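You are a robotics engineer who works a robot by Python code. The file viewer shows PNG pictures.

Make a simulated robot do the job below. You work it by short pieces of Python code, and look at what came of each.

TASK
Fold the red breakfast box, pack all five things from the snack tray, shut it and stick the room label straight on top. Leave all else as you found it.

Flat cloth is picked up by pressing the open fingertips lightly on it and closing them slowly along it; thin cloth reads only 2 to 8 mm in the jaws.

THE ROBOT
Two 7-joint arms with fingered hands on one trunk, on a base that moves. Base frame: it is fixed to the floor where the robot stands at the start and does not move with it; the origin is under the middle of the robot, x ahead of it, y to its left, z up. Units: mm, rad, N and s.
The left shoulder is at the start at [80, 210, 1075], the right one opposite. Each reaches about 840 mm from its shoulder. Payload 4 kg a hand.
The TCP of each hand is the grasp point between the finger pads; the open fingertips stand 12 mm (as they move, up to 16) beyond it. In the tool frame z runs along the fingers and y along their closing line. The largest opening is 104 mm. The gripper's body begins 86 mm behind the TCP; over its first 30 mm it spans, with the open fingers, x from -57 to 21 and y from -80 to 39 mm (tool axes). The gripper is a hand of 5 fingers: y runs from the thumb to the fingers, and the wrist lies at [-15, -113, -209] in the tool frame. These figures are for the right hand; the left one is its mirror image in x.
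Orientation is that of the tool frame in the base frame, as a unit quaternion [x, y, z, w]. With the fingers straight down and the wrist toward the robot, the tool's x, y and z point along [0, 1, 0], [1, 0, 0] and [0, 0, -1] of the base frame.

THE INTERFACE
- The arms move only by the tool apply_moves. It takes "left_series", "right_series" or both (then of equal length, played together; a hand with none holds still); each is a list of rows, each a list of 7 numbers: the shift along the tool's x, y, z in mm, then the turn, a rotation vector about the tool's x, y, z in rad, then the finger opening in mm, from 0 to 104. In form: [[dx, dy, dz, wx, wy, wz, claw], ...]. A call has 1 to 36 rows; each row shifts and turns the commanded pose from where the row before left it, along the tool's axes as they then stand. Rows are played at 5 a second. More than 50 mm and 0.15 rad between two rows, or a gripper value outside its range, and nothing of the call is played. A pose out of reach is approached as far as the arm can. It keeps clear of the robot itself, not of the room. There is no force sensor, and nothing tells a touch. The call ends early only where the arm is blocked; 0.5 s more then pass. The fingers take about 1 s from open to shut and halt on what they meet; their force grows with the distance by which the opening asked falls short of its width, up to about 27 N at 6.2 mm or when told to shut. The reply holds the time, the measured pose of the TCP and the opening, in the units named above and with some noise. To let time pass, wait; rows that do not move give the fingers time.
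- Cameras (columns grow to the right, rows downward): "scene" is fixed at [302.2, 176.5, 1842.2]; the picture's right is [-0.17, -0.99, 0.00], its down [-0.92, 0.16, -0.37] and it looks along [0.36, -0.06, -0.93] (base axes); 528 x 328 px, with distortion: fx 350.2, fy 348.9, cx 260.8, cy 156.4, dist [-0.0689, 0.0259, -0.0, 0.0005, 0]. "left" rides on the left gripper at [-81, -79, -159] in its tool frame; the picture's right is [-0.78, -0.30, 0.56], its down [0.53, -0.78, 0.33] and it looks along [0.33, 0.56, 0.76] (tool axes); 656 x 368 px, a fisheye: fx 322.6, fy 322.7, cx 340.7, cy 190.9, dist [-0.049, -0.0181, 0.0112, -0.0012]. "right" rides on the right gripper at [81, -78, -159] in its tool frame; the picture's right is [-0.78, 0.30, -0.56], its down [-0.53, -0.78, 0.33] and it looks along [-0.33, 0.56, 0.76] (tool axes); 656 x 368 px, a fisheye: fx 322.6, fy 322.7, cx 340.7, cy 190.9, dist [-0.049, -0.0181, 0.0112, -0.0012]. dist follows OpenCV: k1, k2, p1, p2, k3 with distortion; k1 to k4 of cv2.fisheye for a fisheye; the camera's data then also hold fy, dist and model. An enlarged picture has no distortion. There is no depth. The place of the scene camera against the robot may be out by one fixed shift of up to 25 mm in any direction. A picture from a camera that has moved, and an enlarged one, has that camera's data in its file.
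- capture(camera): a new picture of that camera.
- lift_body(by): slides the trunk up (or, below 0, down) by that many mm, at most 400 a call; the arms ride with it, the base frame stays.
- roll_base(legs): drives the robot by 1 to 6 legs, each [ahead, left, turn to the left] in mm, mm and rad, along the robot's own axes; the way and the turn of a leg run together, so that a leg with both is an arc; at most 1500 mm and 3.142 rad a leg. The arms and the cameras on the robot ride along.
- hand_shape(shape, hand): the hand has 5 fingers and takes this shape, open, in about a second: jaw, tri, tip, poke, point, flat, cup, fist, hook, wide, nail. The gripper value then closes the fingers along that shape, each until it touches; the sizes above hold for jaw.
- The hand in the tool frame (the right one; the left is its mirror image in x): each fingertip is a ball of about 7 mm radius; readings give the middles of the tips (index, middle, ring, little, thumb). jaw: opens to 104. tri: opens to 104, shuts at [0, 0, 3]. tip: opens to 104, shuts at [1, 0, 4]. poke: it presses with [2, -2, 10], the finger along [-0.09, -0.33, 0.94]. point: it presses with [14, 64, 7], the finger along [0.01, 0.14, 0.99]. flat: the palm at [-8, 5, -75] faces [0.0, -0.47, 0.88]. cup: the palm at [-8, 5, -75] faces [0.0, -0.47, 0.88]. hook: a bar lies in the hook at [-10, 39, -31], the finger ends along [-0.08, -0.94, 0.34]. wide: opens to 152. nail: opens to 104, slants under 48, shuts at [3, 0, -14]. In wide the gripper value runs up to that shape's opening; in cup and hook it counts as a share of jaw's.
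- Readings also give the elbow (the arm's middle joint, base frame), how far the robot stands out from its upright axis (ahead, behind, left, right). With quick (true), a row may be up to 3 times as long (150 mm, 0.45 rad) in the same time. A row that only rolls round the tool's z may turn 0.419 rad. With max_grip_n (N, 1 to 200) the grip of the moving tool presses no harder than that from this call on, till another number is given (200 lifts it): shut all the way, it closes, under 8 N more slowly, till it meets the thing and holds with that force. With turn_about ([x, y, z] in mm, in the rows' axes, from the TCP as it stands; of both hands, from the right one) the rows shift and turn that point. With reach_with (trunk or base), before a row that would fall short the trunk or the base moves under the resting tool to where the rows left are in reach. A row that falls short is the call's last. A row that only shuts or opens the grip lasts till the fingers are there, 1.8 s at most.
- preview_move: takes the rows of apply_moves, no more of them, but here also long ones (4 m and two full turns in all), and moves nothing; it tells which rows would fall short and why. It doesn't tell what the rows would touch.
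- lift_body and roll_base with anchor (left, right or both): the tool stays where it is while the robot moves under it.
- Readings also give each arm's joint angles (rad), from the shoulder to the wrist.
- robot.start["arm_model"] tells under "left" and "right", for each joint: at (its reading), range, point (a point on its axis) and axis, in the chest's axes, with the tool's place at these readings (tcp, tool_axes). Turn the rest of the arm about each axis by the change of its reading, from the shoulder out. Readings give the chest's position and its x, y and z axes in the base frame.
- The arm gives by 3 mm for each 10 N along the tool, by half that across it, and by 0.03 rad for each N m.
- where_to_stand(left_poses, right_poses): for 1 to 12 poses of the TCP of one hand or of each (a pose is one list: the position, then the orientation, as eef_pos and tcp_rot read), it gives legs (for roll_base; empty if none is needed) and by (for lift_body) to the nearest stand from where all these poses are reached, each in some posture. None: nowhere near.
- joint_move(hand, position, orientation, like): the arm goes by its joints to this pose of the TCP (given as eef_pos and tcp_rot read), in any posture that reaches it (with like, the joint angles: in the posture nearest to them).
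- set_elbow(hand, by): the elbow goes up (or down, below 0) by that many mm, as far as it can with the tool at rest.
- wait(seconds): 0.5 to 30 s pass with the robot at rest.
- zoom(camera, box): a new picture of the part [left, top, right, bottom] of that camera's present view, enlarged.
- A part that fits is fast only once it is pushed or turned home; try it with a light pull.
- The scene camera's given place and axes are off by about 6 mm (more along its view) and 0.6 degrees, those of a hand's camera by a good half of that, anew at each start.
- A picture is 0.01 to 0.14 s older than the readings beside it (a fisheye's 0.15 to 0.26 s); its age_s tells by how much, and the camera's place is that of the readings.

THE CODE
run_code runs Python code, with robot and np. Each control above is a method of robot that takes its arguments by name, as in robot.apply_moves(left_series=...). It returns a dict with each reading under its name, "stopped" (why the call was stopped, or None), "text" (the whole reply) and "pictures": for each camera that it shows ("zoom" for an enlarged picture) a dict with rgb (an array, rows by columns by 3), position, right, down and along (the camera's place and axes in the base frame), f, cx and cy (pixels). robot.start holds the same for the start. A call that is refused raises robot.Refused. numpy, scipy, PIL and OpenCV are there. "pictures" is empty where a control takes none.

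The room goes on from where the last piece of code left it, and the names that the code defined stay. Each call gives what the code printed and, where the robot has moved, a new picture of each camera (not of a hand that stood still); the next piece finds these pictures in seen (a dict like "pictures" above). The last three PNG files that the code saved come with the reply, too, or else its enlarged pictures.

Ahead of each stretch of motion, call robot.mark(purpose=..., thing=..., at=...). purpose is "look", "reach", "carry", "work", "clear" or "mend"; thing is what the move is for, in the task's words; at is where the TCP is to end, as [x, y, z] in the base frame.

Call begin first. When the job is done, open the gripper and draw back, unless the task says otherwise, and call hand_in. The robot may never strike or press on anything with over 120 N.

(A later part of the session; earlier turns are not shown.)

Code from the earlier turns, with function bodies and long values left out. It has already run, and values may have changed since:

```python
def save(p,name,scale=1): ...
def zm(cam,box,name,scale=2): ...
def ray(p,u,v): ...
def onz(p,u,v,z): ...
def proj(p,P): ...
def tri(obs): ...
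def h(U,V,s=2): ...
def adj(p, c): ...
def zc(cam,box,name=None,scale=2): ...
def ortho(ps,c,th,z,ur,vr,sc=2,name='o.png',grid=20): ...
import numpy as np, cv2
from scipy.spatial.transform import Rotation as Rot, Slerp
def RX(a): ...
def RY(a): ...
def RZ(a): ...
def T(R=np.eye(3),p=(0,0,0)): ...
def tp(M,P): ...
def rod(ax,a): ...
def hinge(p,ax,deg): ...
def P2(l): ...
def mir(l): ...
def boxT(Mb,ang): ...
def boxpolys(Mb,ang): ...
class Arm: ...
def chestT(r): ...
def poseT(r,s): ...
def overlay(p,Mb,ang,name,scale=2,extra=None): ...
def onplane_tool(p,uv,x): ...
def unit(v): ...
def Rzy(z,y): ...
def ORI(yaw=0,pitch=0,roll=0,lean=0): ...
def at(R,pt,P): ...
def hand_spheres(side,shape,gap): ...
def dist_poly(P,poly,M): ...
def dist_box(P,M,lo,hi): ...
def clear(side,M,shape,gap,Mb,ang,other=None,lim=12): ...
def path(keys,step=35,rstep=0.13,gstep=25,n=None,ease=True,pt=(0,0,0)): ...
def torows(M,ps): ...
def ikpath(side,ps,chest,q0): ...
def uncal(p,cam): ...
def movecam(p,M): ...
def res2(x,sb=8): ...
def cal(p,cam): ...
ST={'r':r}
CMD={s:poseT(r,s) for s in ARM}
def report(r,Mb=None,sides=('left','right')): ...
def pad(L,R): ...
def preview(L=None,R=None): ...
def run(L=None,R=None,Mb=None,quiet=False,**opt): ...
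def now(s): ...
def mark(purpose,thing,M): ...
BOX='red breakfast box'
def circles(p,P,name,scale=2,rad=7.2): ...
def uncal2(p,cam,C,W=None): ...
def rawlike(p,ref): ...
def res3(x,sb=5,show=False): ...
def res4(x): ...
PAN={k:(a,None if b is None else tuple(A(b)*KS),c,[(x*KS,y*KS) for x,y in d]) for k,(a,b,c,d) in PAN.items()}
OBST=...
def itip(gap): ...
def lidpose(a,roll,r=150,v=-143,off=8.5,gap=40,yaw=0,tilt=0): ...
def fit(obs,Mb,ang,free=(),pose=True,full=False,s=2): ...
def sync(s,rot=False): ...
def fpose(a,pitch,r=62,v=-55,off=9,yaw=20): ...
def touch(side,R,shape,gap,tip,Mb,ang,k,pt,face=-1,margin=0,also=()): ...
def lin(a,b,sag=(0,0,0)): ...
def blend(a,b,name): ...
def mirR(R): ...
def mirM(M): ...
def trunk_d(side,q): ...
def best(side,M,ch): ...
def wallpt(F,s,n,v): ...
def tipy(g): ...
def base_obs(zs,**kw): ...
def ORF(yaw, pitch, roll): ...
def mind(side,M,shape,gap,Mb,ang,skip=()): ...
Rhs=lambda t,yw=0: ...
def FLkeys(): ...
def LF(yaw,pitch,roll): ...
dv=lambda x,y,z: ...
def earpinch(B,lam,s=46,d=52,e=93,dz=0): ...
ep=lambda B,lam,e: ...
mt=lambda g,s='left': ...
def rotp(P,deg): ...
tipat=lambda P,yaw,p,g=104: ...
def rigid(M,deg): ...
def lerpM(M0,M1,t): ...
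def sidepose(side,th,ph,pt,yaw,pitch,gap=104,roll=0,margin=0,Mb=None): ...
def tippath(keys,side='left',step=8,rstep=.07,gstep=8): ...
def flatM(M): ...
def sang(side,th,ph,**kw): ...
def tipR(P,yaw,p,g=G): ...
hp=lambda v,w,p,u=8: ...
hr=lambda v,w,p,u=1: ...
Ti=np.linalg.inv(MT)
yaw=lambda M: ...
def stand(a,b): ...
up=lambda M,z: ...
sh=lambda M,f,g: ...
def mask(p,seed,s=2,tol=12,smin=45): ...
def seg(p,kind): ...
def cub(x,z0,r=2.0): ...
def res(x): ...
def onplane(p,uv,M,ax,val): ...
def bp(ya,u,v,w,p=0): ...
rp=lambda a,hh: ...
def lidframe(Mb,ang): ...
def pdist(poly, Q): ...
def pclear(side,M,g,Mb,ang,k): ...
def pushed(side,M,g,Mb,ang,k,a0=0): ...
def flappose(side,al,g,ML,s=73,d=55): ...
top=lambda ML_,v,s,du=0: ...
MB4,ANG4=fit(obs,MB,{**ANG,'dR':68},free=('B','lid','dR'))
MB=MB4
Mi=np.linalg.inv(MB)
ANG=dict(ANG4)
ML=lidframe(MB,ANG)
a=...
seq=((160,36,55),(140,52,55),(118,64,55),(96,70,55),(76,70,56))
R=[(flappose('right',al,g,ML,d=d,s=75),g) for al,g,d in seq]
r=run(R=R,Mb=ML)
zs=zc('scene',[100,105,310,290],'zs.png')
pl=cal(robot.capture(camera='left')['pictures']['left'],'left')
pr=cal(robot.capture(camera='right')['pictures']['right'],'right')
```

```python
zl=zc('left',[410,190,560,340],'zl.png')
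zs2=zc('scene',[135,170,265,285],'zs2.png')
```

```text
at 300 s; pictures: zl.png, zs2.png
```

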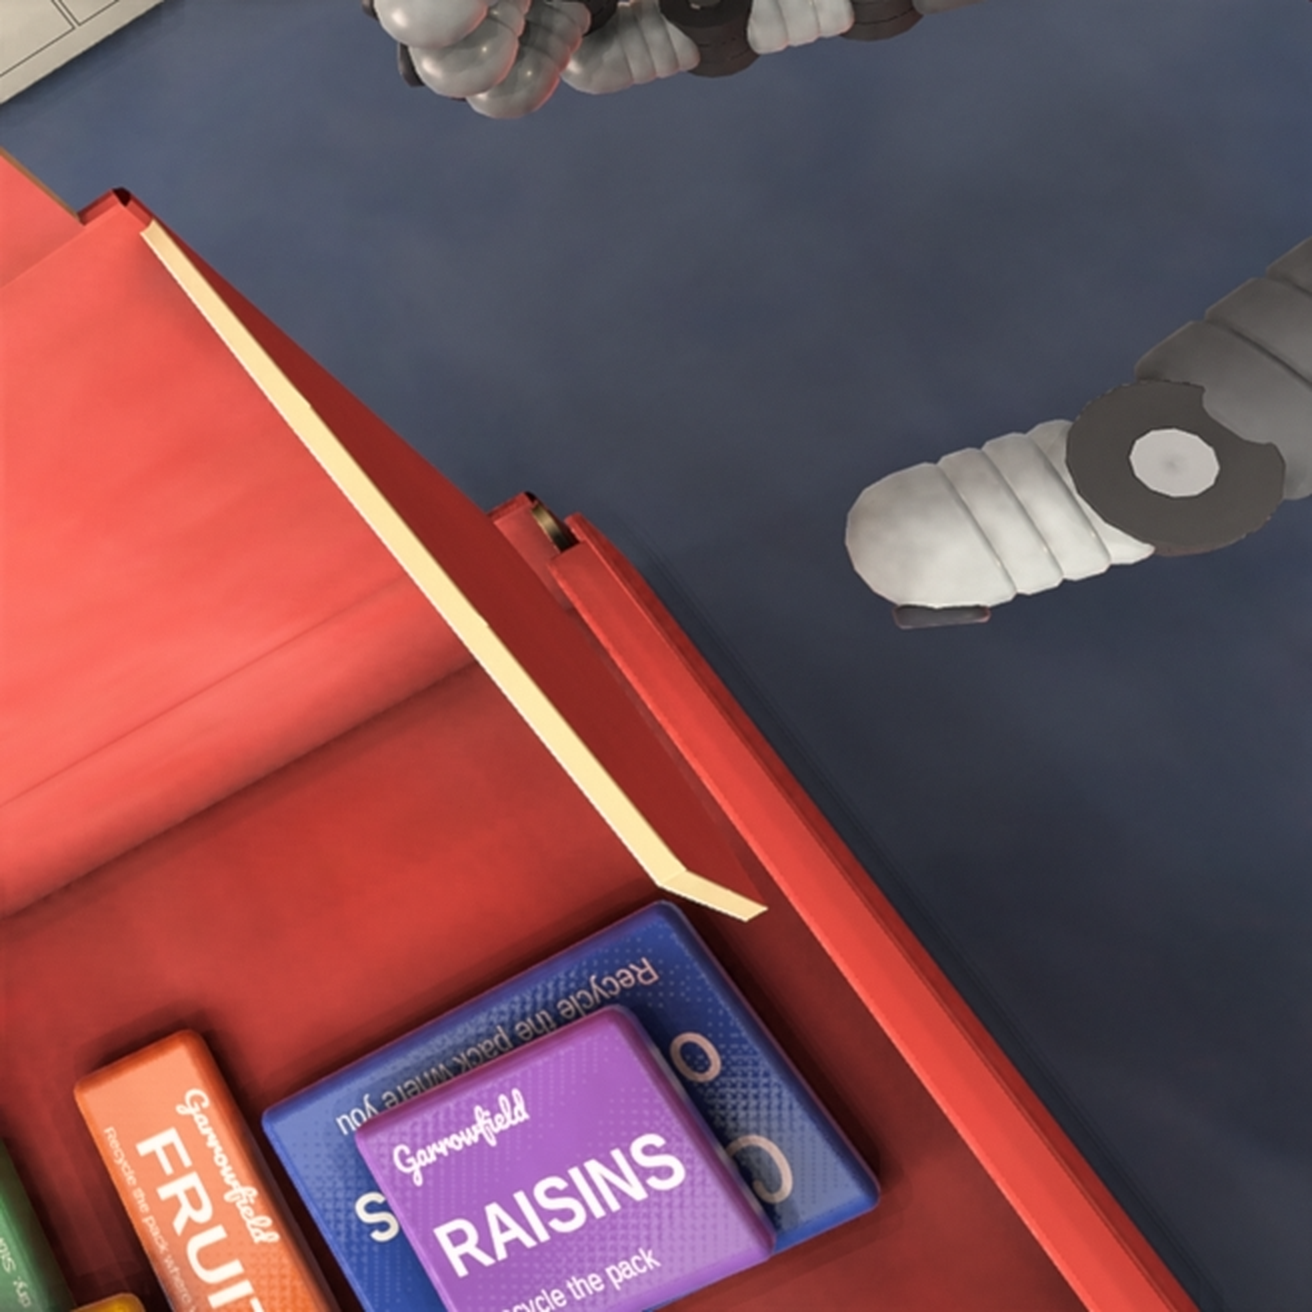

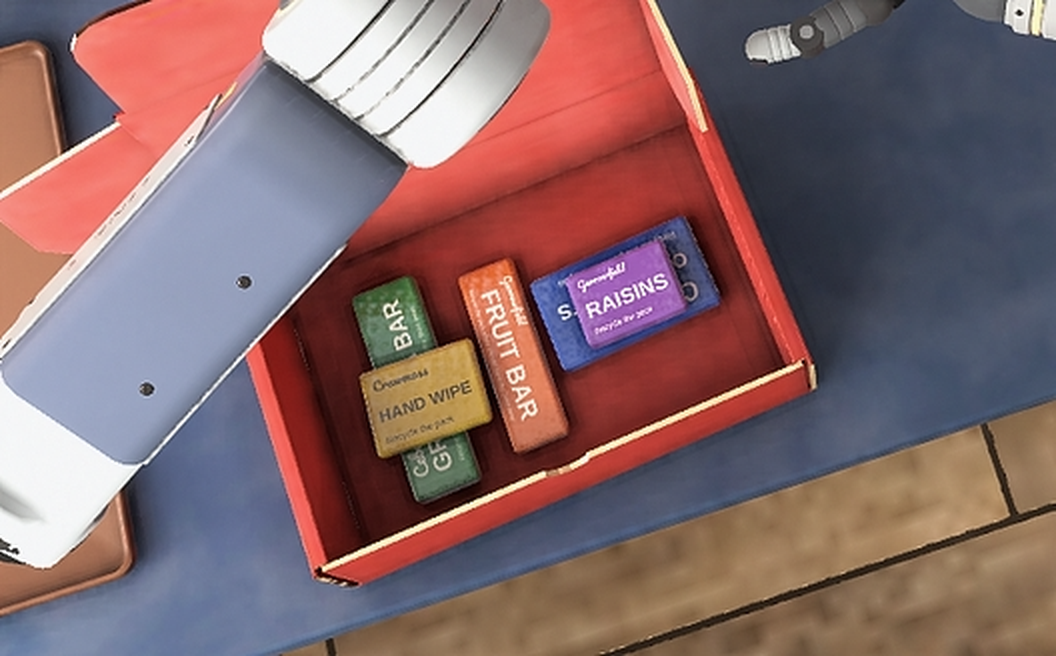

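```python
obs=base_obs(zs2,FL=(321,569),FR=(803,363),nL=(547,472),nR=(588,454))+[(zs2,'base',(-82.5,124,0),(355,586)),(zs2,'base',(-82.5,-124,0),(812,390))]+base_obs(zs,dL1=(175,356))+[(zl,'dR',(289.8,-186,1.5),(673,879)),(zl,'dR',(232.4,-186,1.5),(757,914)),(zl,'dR',(315.5,-114.7,1.5),(147,228)),(zl,'lid',(322,-114.7,3),(122,204)),(zl,'B',(162.7,-122.6,3),(530,505)),(pr,'dR',(289.8,-186,1.5),(441,634)),(pr,'lid',(322,-114.7,1.5),(449,402))]
MB4,ANG4=fit(obs,MB,{**ANG,'dR':88},free=('B','lid','dR'))
print((Ti@MB4).round(2));print([tp(Ti@MB4,(a,b,0)).round(1).tolist() for a in(-83,83) for b in(-127,127)])
# flap angle from its own top edge against the lid's top hinge, in the left picture alone
MLx=lidframe(MB4,ANG4)
p0=onplane(zl,(147,228),MLx,2,152.8);p1=onplane(zl,(673,879),MLx,2,127.1);p2=onplane(zl,(757,914),MLx,2,69.7);print(p0.round(1),p1.round(1),p2.round(1))
```

```text
fit [-3.2  1.3 -1.3] {'B': np.float64(84.4), 'lid': np.float64(-1.2), 'dR': np.float64(85.6)}  res [0.2, -0.6, 0.1, 0.2, 0.2, -0.0, -0.7, 0.7, 3.5, -1.4, -0.6, 0.8, 0.8, 0.3, -0.2, -1.0, -0.5, -0.9, -0.5, -0.5, 0.5, 1.2, -0.1, 0.7, -0.7, 0.2, -0.4, 1.3]
[[ 1.0000e+00 -9.0000e-02  0.0000e+00  1.1370e+02]
 [ 9.0000e-02  1.0000e+00  0.0000e+00  7.3183e+02]
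 [ 0.0000e+00  0.0000e+00  1.0000e+00  0.0000e+00]
 [ 0.0000e+00  0.0000e+00  0.0000e+00  1.0000e+00]]
[[42.0, 598.1, 0.0], [20.0, 851.2, 0.0], [207.4, 612.5, 0.0], [185.4, 865.5, 0.0]]
[  -0.7 -114.9  152.8] [ -71.8 -119.9  127.1] [ -71.7 -120.1   69.7]
at 300 s; pictures: none, as the robot has not moved
```

```python
MB=MB4;Mi=np.linalg.inv(MB);ANG=dict(ANG4);ML=lidframe(MB,ANG)
ANGr={**ANG,'lid':8};MLr=lidframe(MB,ANGr)
mix=lambda A_,B_,f:Rot.from_matrix([A_,B_]).mean([1-f,f]).as_matrix()
cl=(Mi@CMD['left']);cr=(Mi@CMD['right']);print(cl[:3,3].round(0),cr[:3,3].round(0))
ML0=lidframe(MB@T(p=(90,55,0))@T(RZ(-5))@T(p=(-90,-55,0)),{**ANG,'lid':2})
Ls=flappose('left',-12,70,ML0,d=58)@T(p=(0,8,-22));ls=Mi@Ls;print(ls[:3,3].round(0))
kL=[(up(CMD['left'],3),36),(MB@T(cl[:3,:3],(92,-57,300)),44),(MB@T(mix(cl[:3,:3],ls[:3,:3],.08),(90,-35,345)),48),(MB@T(mix(cl[:3,:3],ls[:3,:3],.35),(110,95,355)),56),(MB@T(mix(cl[:3,:3],ls[:3,:3],.7),(160,200,280)),66),(Ls,70)]
Rh=top(MLr,55,262,-1)@T(RX(0));rh=Mi@Rh
kR=[now('right'),(MB@T(mix(cr[:3,:3],rh[:3,:3],.25),(80,-205,240)),64),(MB@T(mix(cr[:3,:3],rh[:3,:3],.6),(72,-180,330)),58),(MB@T(mix(cr[:3,:3],rh[:3,:3],.88),(72,-60,362)),52),(Rh,48)]
L=[(up(CMD['left'],3),36)]+path(kL,step=46,rstep=.14);R=path(kR,step=46,rstep=.14)
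print(len(L),len(R))
R=[now('right')]*max(0,len(L)+1-len(R))+R
L_,R_=pad(L,R)
for (M,g),(N,k) in zip(L_,R_): print(tp(Mi,M[:3,3]).round(0),round(g),tp(Mi,N[:3,3]).round(0),round(k),clear('left',M,'jaw',g,MB,ANGr,lim=14),clear('right',N,'jaw',k,MB,ANGr,lim=14),[c for c in clear('right',N,'jaw',k,MB,ANGr,lim=70,other=('left',M,'jaw',g)) if c[0] not in PAN and c[0] not in OBST])
preview(L=L,R=R)
```

```text
[113. -58. 254.] [  94. -161.  168.]
[176. 187. 151.]
16 15
[113. -58. 257.] 36 [  94. -161.  168.] 70 [('lid', 'ttip', 5.4), ('tuck', 't1', -12.7)] [] []
[102. -59. 275.] 39 [  94. -161.  168.] 70 [('tuck', 't1', -3.8)] [] []
[ 90. -55. 313.] 45 [  91. -173.  185.] 69 [('tuck', 't2', 12.0)] [] []
[ 90. -34. 345.] 48 [  84. -196.  215.] 66 [] [] []
[ 94.   1. 351.] 51 [  80. -205.  241.] 64 [] [] []
[101.  47. 354.] 53 [  78. -204.  262.] 63 [] [] []
[108.  88. 355.] 55 [  77. -200.  282.] 62 [] [] []
[116. 118. 352.] 58 [  75. -195.  300.] 60 [] [] []
[127. 147. 343.] 60 [  74. -189.  316.] 59 [] [] []
[139. 172. 327.] 62 [  72. -180.  329.] 58 [] [] []
[150. 191. 307.] 64 [  71. -160.  342.] 56 [] [] []
[159. 200. 286.] 66 [  71. -123.  353.] 55 [] [] []
[164. 199. 259.] 67 [ 72. -81. 361.] 53 [] [] []
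[169. 196. 221.] 68 [ 72. -43. 362.] 51 [] [] []
[174. 191. 176.] 69 [ 74.  -5. 358.] 50 [] [] []
[176. 187. 151.] 70 [ 76.  35. 350.] 49 [] [] []
[176. 187. 151.] 70 [ 77.  55. 344.] 48 [] [] []
17 rows: every row is in reach
left fingertips at the last pose, as now bent (base frame): [[642.0, 538.0, 937.0], [641.0, 539.0, 920.0], [640.0, 540.0, 903.0], [637.0, 552.0, 888.0], [631.0, 539.0, 933.0]]
right fingertips at the last pose, as now bent (base frame): [[608.0, 403.0, 1122.0], [611.0, 386.0, 1122.0], [615.0, 371.0, 1126.0], [619.0, 356.0, 1139.0], [526.0, 378.0, 1120.0]]
at 300 s; pictures: scene
```

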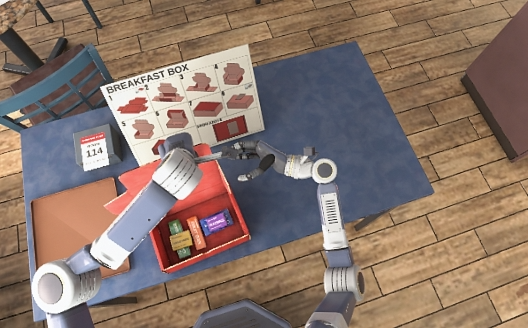

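```python
mark('reach',BOX,Rh)
r=run(L=L,R=R,Mb=MB)
zs=zc('scene',[80,105,290,290],'zs.png')
pl=cal(robot.capture(camera='left')['pictures']['left'],'left');overlay(pl,MB,ANGr,'l.png')
pr=cal(robot.capture(camera='right')['pictures']['right'],'right');overlay(pr,MB,ANGr,'r.png')
```

```text
left tcp [174.5 189.2 152.6] err [-1.8  2.2  1.5] [ 0.002 -0.001 -0.002] gap 70.5 q [ 0.64  0.73 -0.52  1.15  1.76 -1.1   0.32]
    tips tool [[-6.1, 41.6, 4.1], [11.4, 42.1, 4.0], [28.2, 42.0, 0.9], [42.8, 43.7, -12.8], [-0.4, -43.8, 3.1]] 
    tips [[215.9, 181.4, 156.1], [215.3, 181.6, 138.6], [214.5, 184.8, 121.8], [216.5, 198.4, 107.2], [130.7, 190.0, 155.7]]
right tcp [ 76.3  54.2 344.3] err [-0.8 -0.8 -0.1] [-0.     0.001 -0.001] gap 48.4 q [ 0.12  1.96 -1.12  1.21  1.19 -1.74  0.92]
    tips tool [[6.3, 31.3, 4.8], [-11.2, 31.9, 4.2], [-26.8, 31.3, 0.2], [-41.8, 33.5, -11.9], [0.0, -32.3, 2.9]] 
    tips [[107.8, 60.4, 340.8], [108.3, 42.9, 341.4], [107.6, 27.3, 345.4], [109.3, 12.3, 357.6], [44.2, 54.2, 340.1]]
t 304.4 stopped None chest [33.0, 305.3, 1075.5]
at 304 s; pictures: scene, right, left, zs.png, l.png, r.png
```

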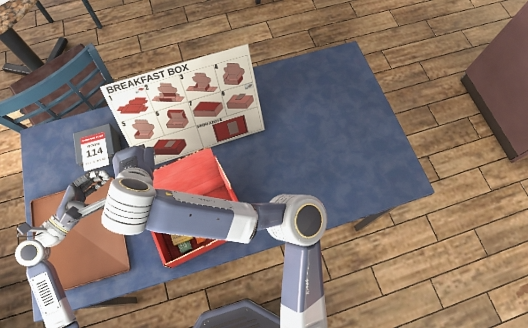

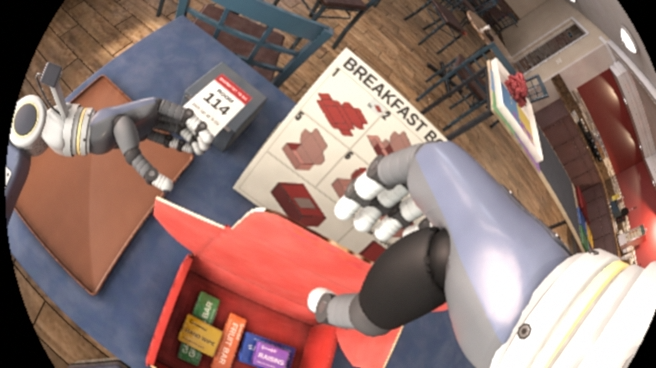

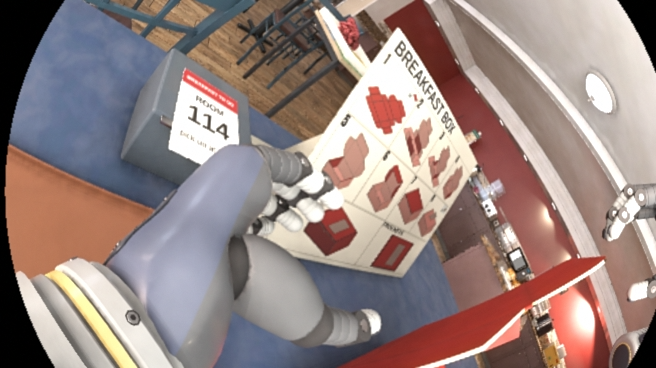

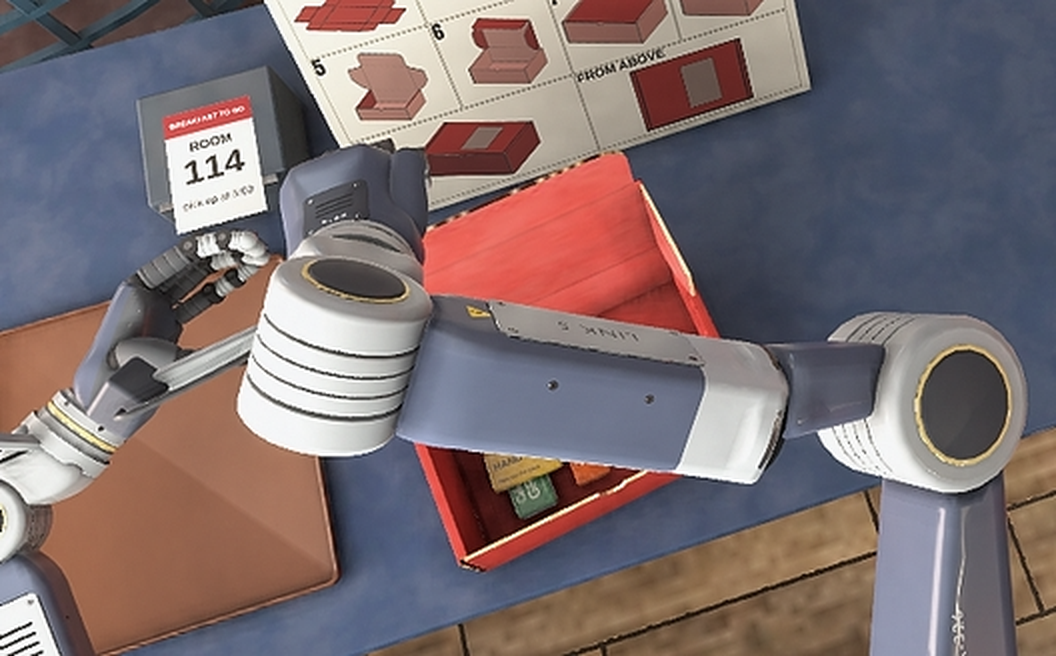

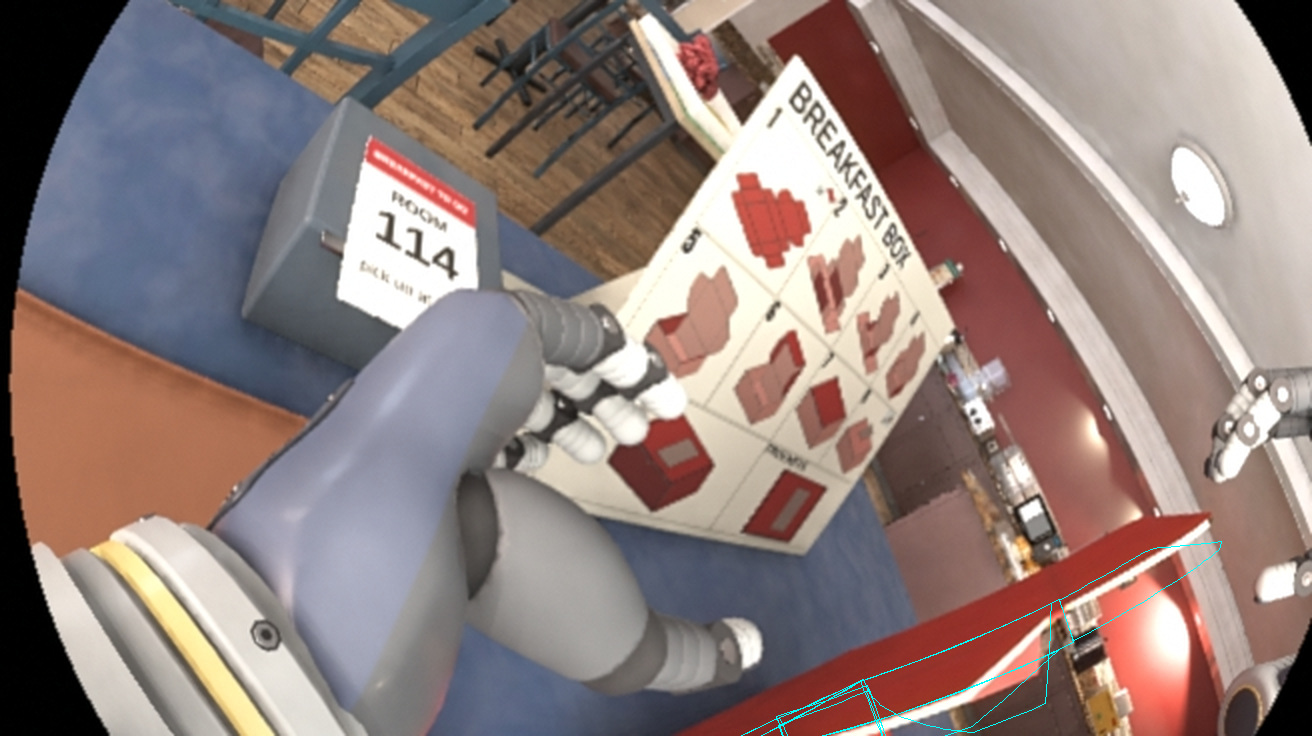

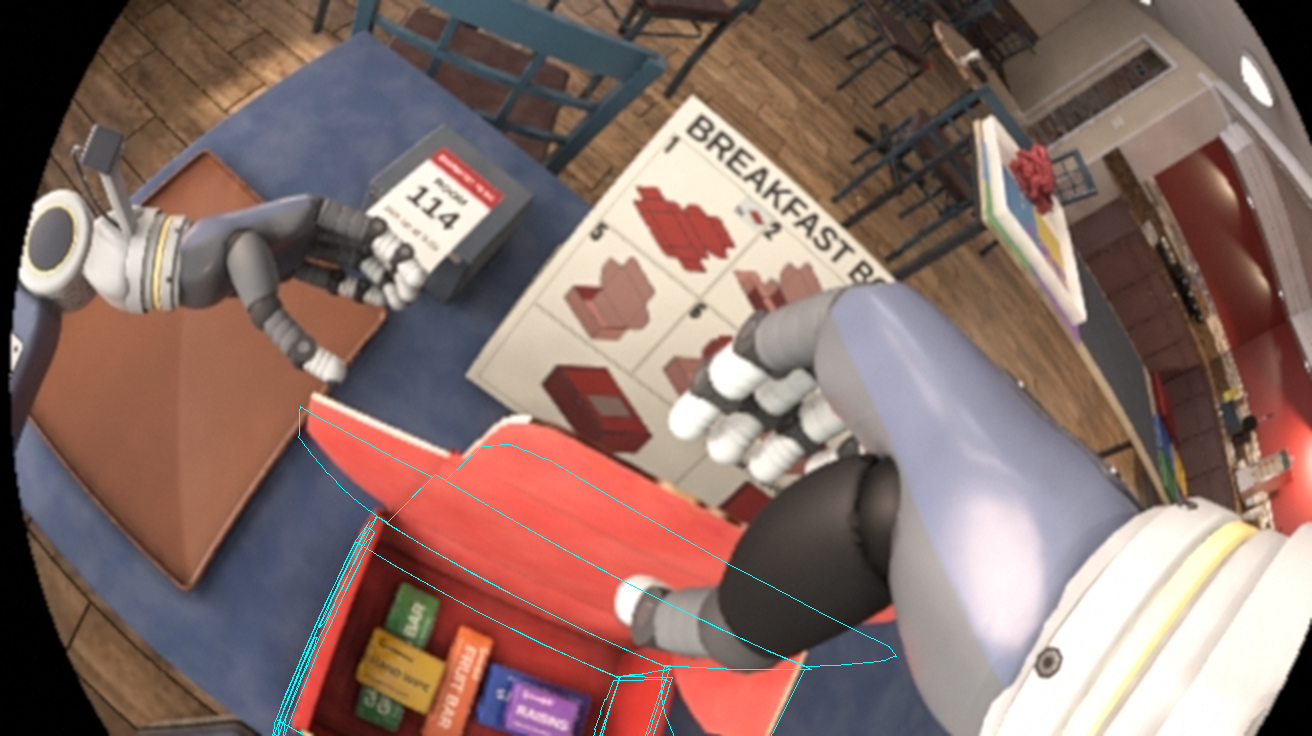

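```python
zlabD=zc('left',[130,45,270,185],'z1.png')
zlabE=zc('right',[175,55,275,155],'z2.png')
obs=base_obs(zs,FL=(463,564),dR1=(685,279))+[(zs,'base',(-82.5,124,0),(484,570)),(zs,'lid',(322,-114.7,1.5),(640,182))]+base_obs(pr,dL1=(313,395),dL2=(307,426),lidL=(455,457))+[(pr,'lid',(163,114.7,3),(385,518)),(pr,'lid',(163,-114.7,3),(668,665)),(pl,'lid',(322,114.7,1.5),(1052,600))]
MB4,ANG4=fit(obs,MB,{**ANG,'lid':4},free=('B','lid'))
print((Ti@MB4).round(2));print([tp(Ti@MB4,(a,b,0)).round(1).tolist() for a in(-83,83) for b in(-127,127)])
overlay(pr,MB4,ANG4,'r.png')
print(tp(np.linalg.inv(MB4)@boxT(MB4,ANG4)['tuck'],(397,55,1.5)),tp(np.linalg.inv(MB4),CMD['right'][:3,3]))
```

```text
fit [14.3 -3.6  1.6] {'B': np.float64(90.2), 'lid': np.float64(-3.0)}  res [-3.1, -0.7, 3.0, -0.1, -0.2, 3.7, 1.6, -0.5, 0.1, -2.5, -0.9, 2.7, -0.5, -5.0, 3.0, 3.0, -0.2, -5.9, 2.9, 0.3]
[[ 9.9000e-01 -1.1000e-01  0.0000e+00  1.2826e+02]
 [ 1.1000e-01  9.9000e-01  0.0000e+00  7.2953e+02]
 [ 0.0000e+00  0.0000e+00  1.0000e+00  0.0000e+00]
 [ 0.0000e+00  0.0000e+00  0.0000e+00  1.0000e+00]]
[[60.4, 593.8, 0.0], [31.2, 846.1, 0.0], [225.3, 612.9, 0.0], [196.1, 865.2, 0.0]]
[ 94.27760187  55.         316.99290814] [ 64.43438337  56.73600989 344.43090822]
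at 304 s; pictures: z1.png, z2.png, r.png
```

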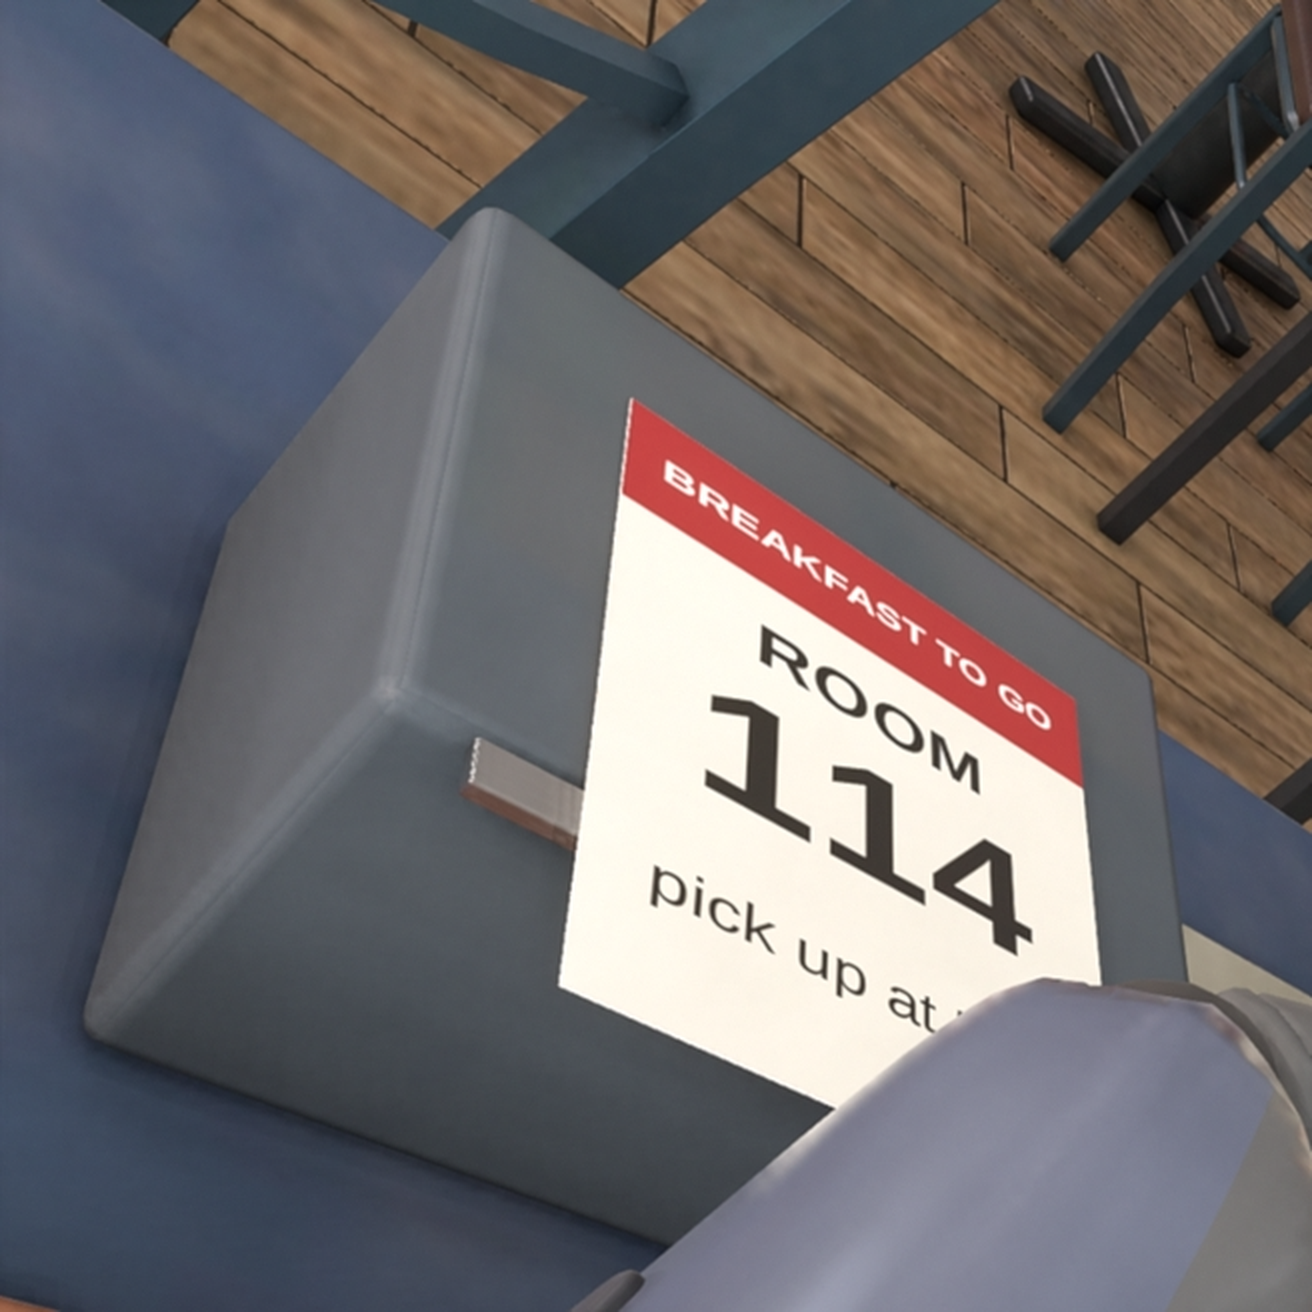

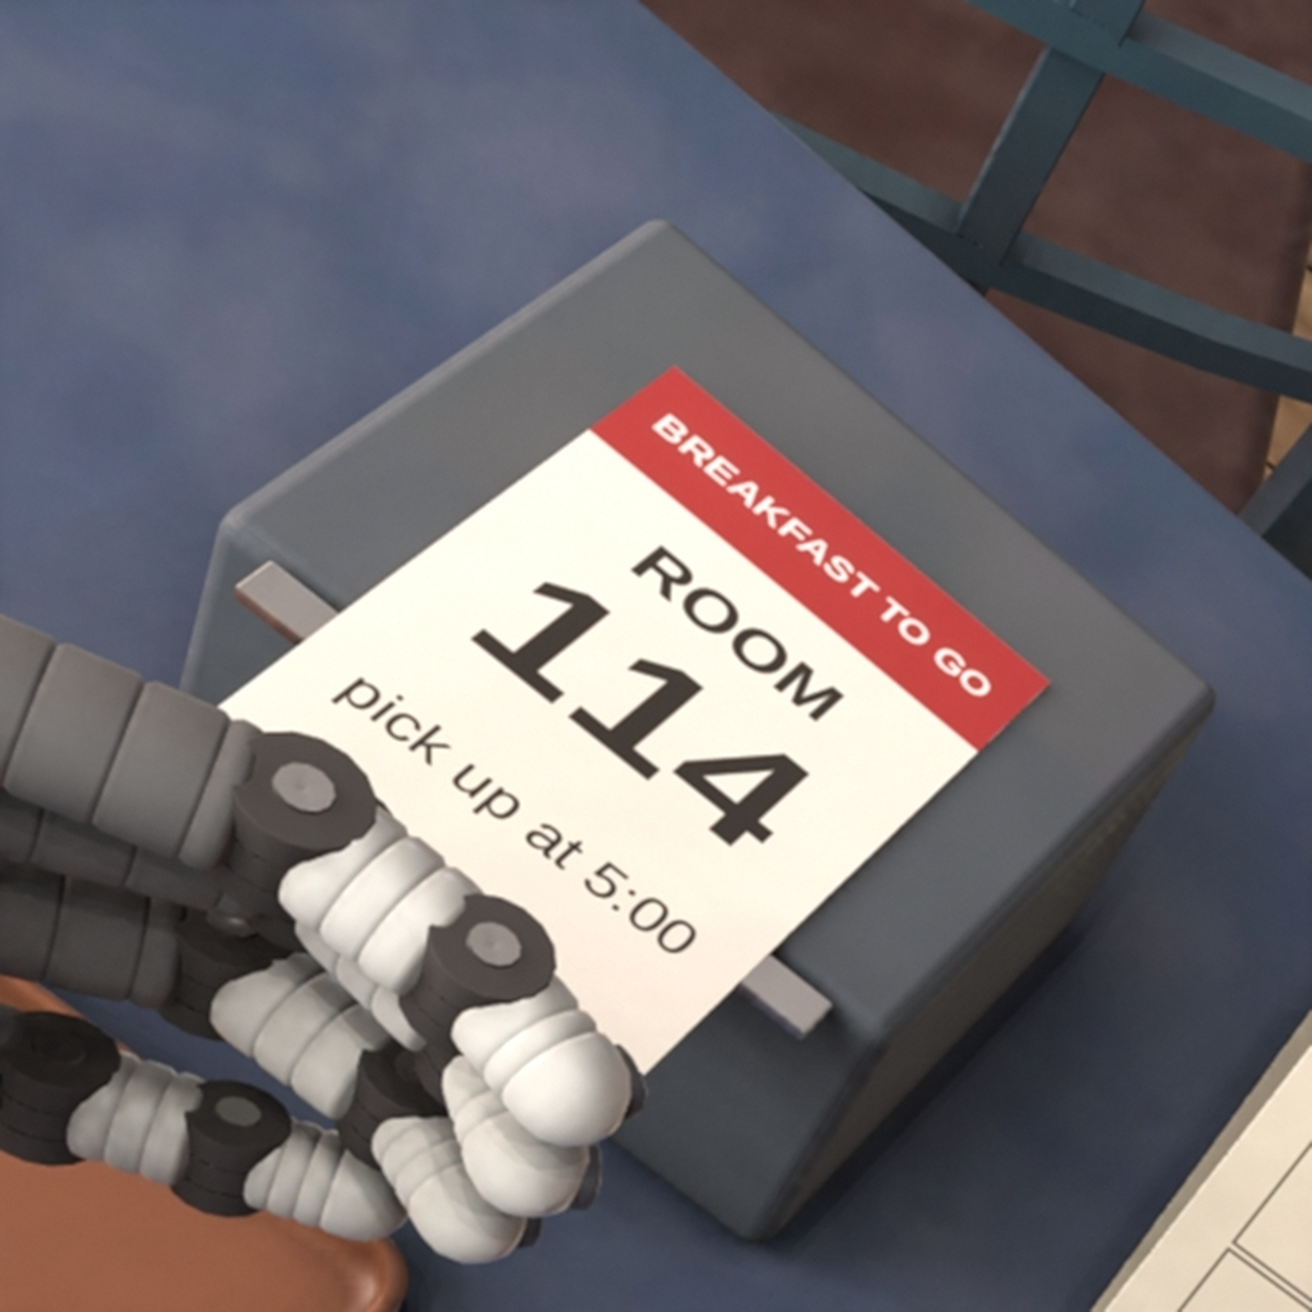

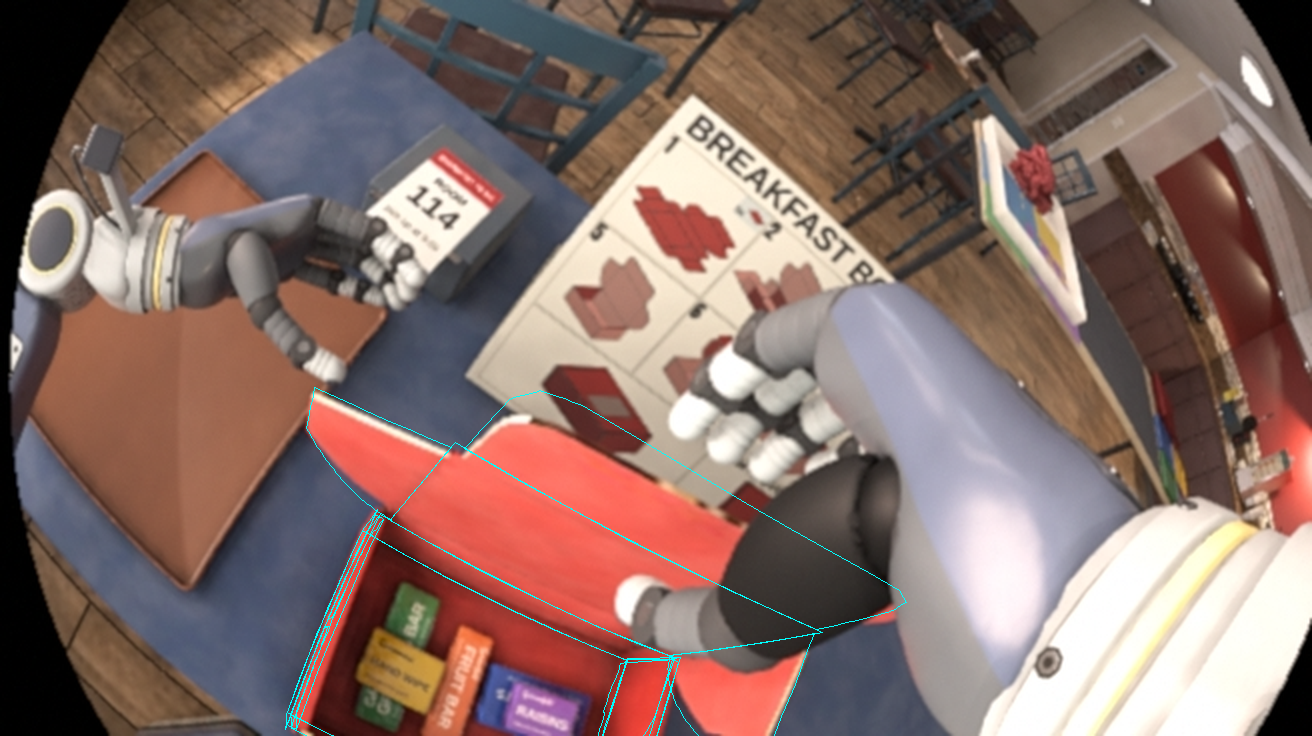

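```python
zr=zc('right',[135,185,315,365],'z1.png')
zs2=zc('scene',[140,135,265,285],'zs2.png')
zl=zc('left',[440,230,630,368],'z2.png')
```

```text
at 304 s; pictures: z1.png, zs2.png, z2.png
```

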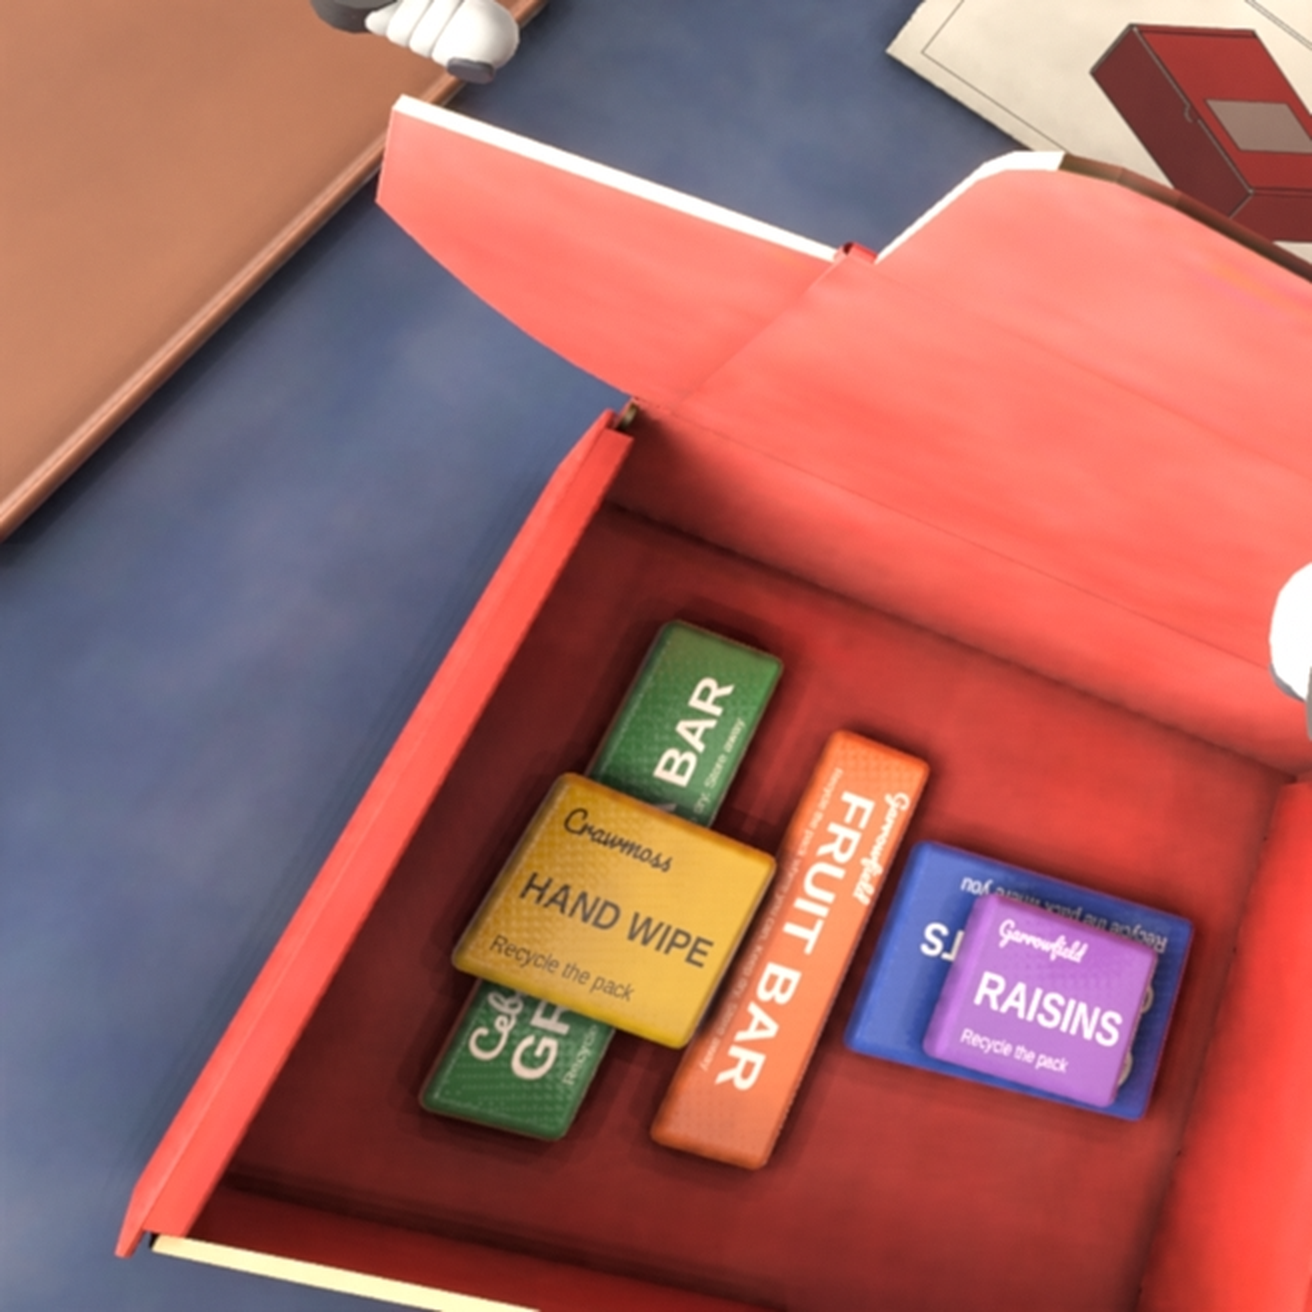

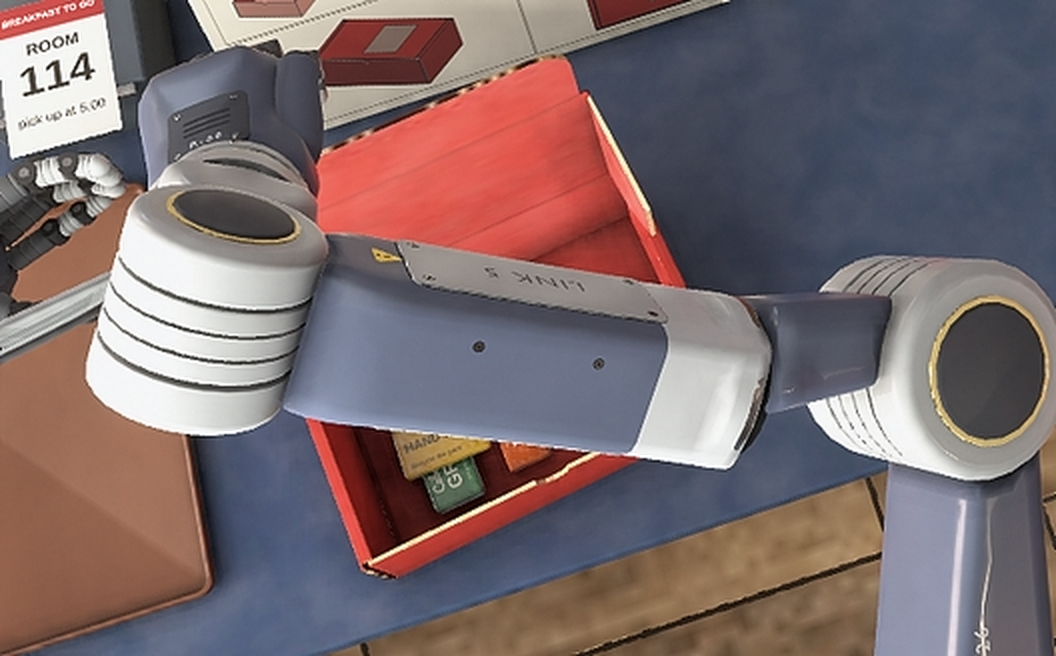

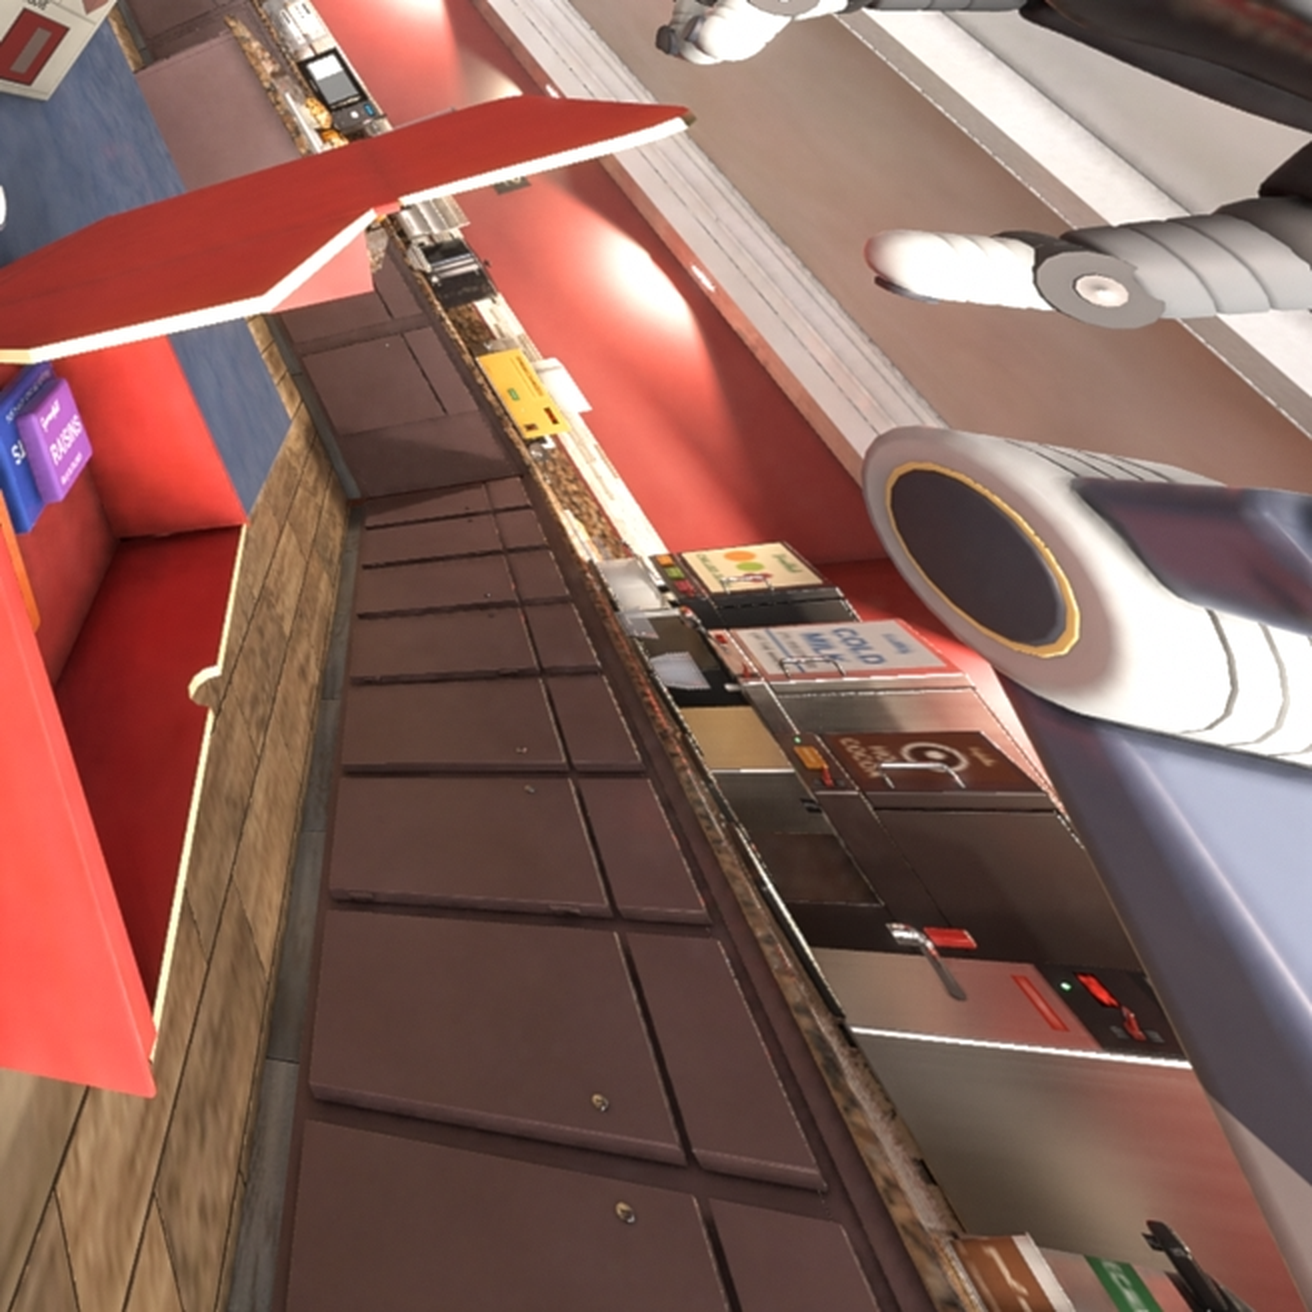

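```python
obs=base_obs(zs2,FL=(371,564),nL=(534,485),nR=(569,467))+[(zs2,'base',(-82.5,124,0),(395,577)),(zs2,'lid',(322,-114.7,1.5),(587,92)),(zs2,'dR',(289.8,-186,1.5),(651,214))]
obs+=[(zr,'dL',(289.8,186,3),(395,110)),(zr,'dL',(232.4,186,3),(378,201)),(zr,'lid',(322,114.7,3),(850,254)),(zr,'F',(-162,122.7,1.5),(156,1243)),(zr,'tuck',(390.7,103.8,3),(1057,168)),(zr,'tuck',(375.8,109.8,3),(992,173))]
obs+=[(zl,'dL',(289.8,186,1.5),(270,302)),(zl,'dL',(232.4,186,1.5),(30,354)),(zl,'lid',(322,114.7,1.5),(388,209)),(zl,'F',(-162,10,1.5),(210,706)),(zl,'F',(-162,-10,1.5),(218,668)),(zl,'tuck',(390.7,103.8,1.5),(683,121))]
MB4,ANG4=fit(obs,MB,{**ANG,'lid':4},free=('B','lid','dR','tuck'))
print((Ti@MB4).round(2));print([tp(Ti@MB4,(a,b,0)).round(1).tolist() for a in(-83,83) for b in(-127,127)])
overlay(pr,MB4,ANG4,'r.png')
print(tp(np.linalg.inv(MB4)@boxT(MB4,ANG4)['tuck'],(397,55,1.5)),tp(np.linalg.inv(MB4),CMD['right'][:3,3]))
```

```text
fit [18.6 -7.2  3.1] {'B': np.float64(84.7), 'lid': np.float64(7.5), 'dR': np.float64(87.7), 'tuck': np.float64(-0.6)}  res [-0.3, -1.4, 3.8, -3.3, 0.0, -0.8, 3.9, -0.8, 2.8, -1.1, -0.5, -2.5, -0.1, 0.1, 0.3, 0.4, -1.0, 0.8, -1.2, -1.0, -0.0, 0.1, -1.7, 1.0, -1.7, 0.2, -0.4, 0.5, 3.3, -1.0, -1.1, 1.8, -1.9, 2.4, -1.0, -0.0]
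[[ 9.9000e-01 -1.4000e-01  0.0000e+00  1.3283e+02]
 [ 1.4000e-01  9.9000e-01  0.0000e+00  7.2626e+02]
 [ 0.0000e+00  0.0000e+00  1.0000e+00  0.0000e+00]
 [ 0.0000e+00  0.0000e+00  0.0000e+00  1.0000e+00]]
[[68.5, 588.9, 0.0], [32.8, 840.4, 0.0], [232.8, 612.2, 0.0], [197.2, 863.6, 0.0]]
[ 80.49170822  55.         316.90438702] [ 61.79058063  58.95074372 344.43090822]
at 304 s; pictures: r.png
```

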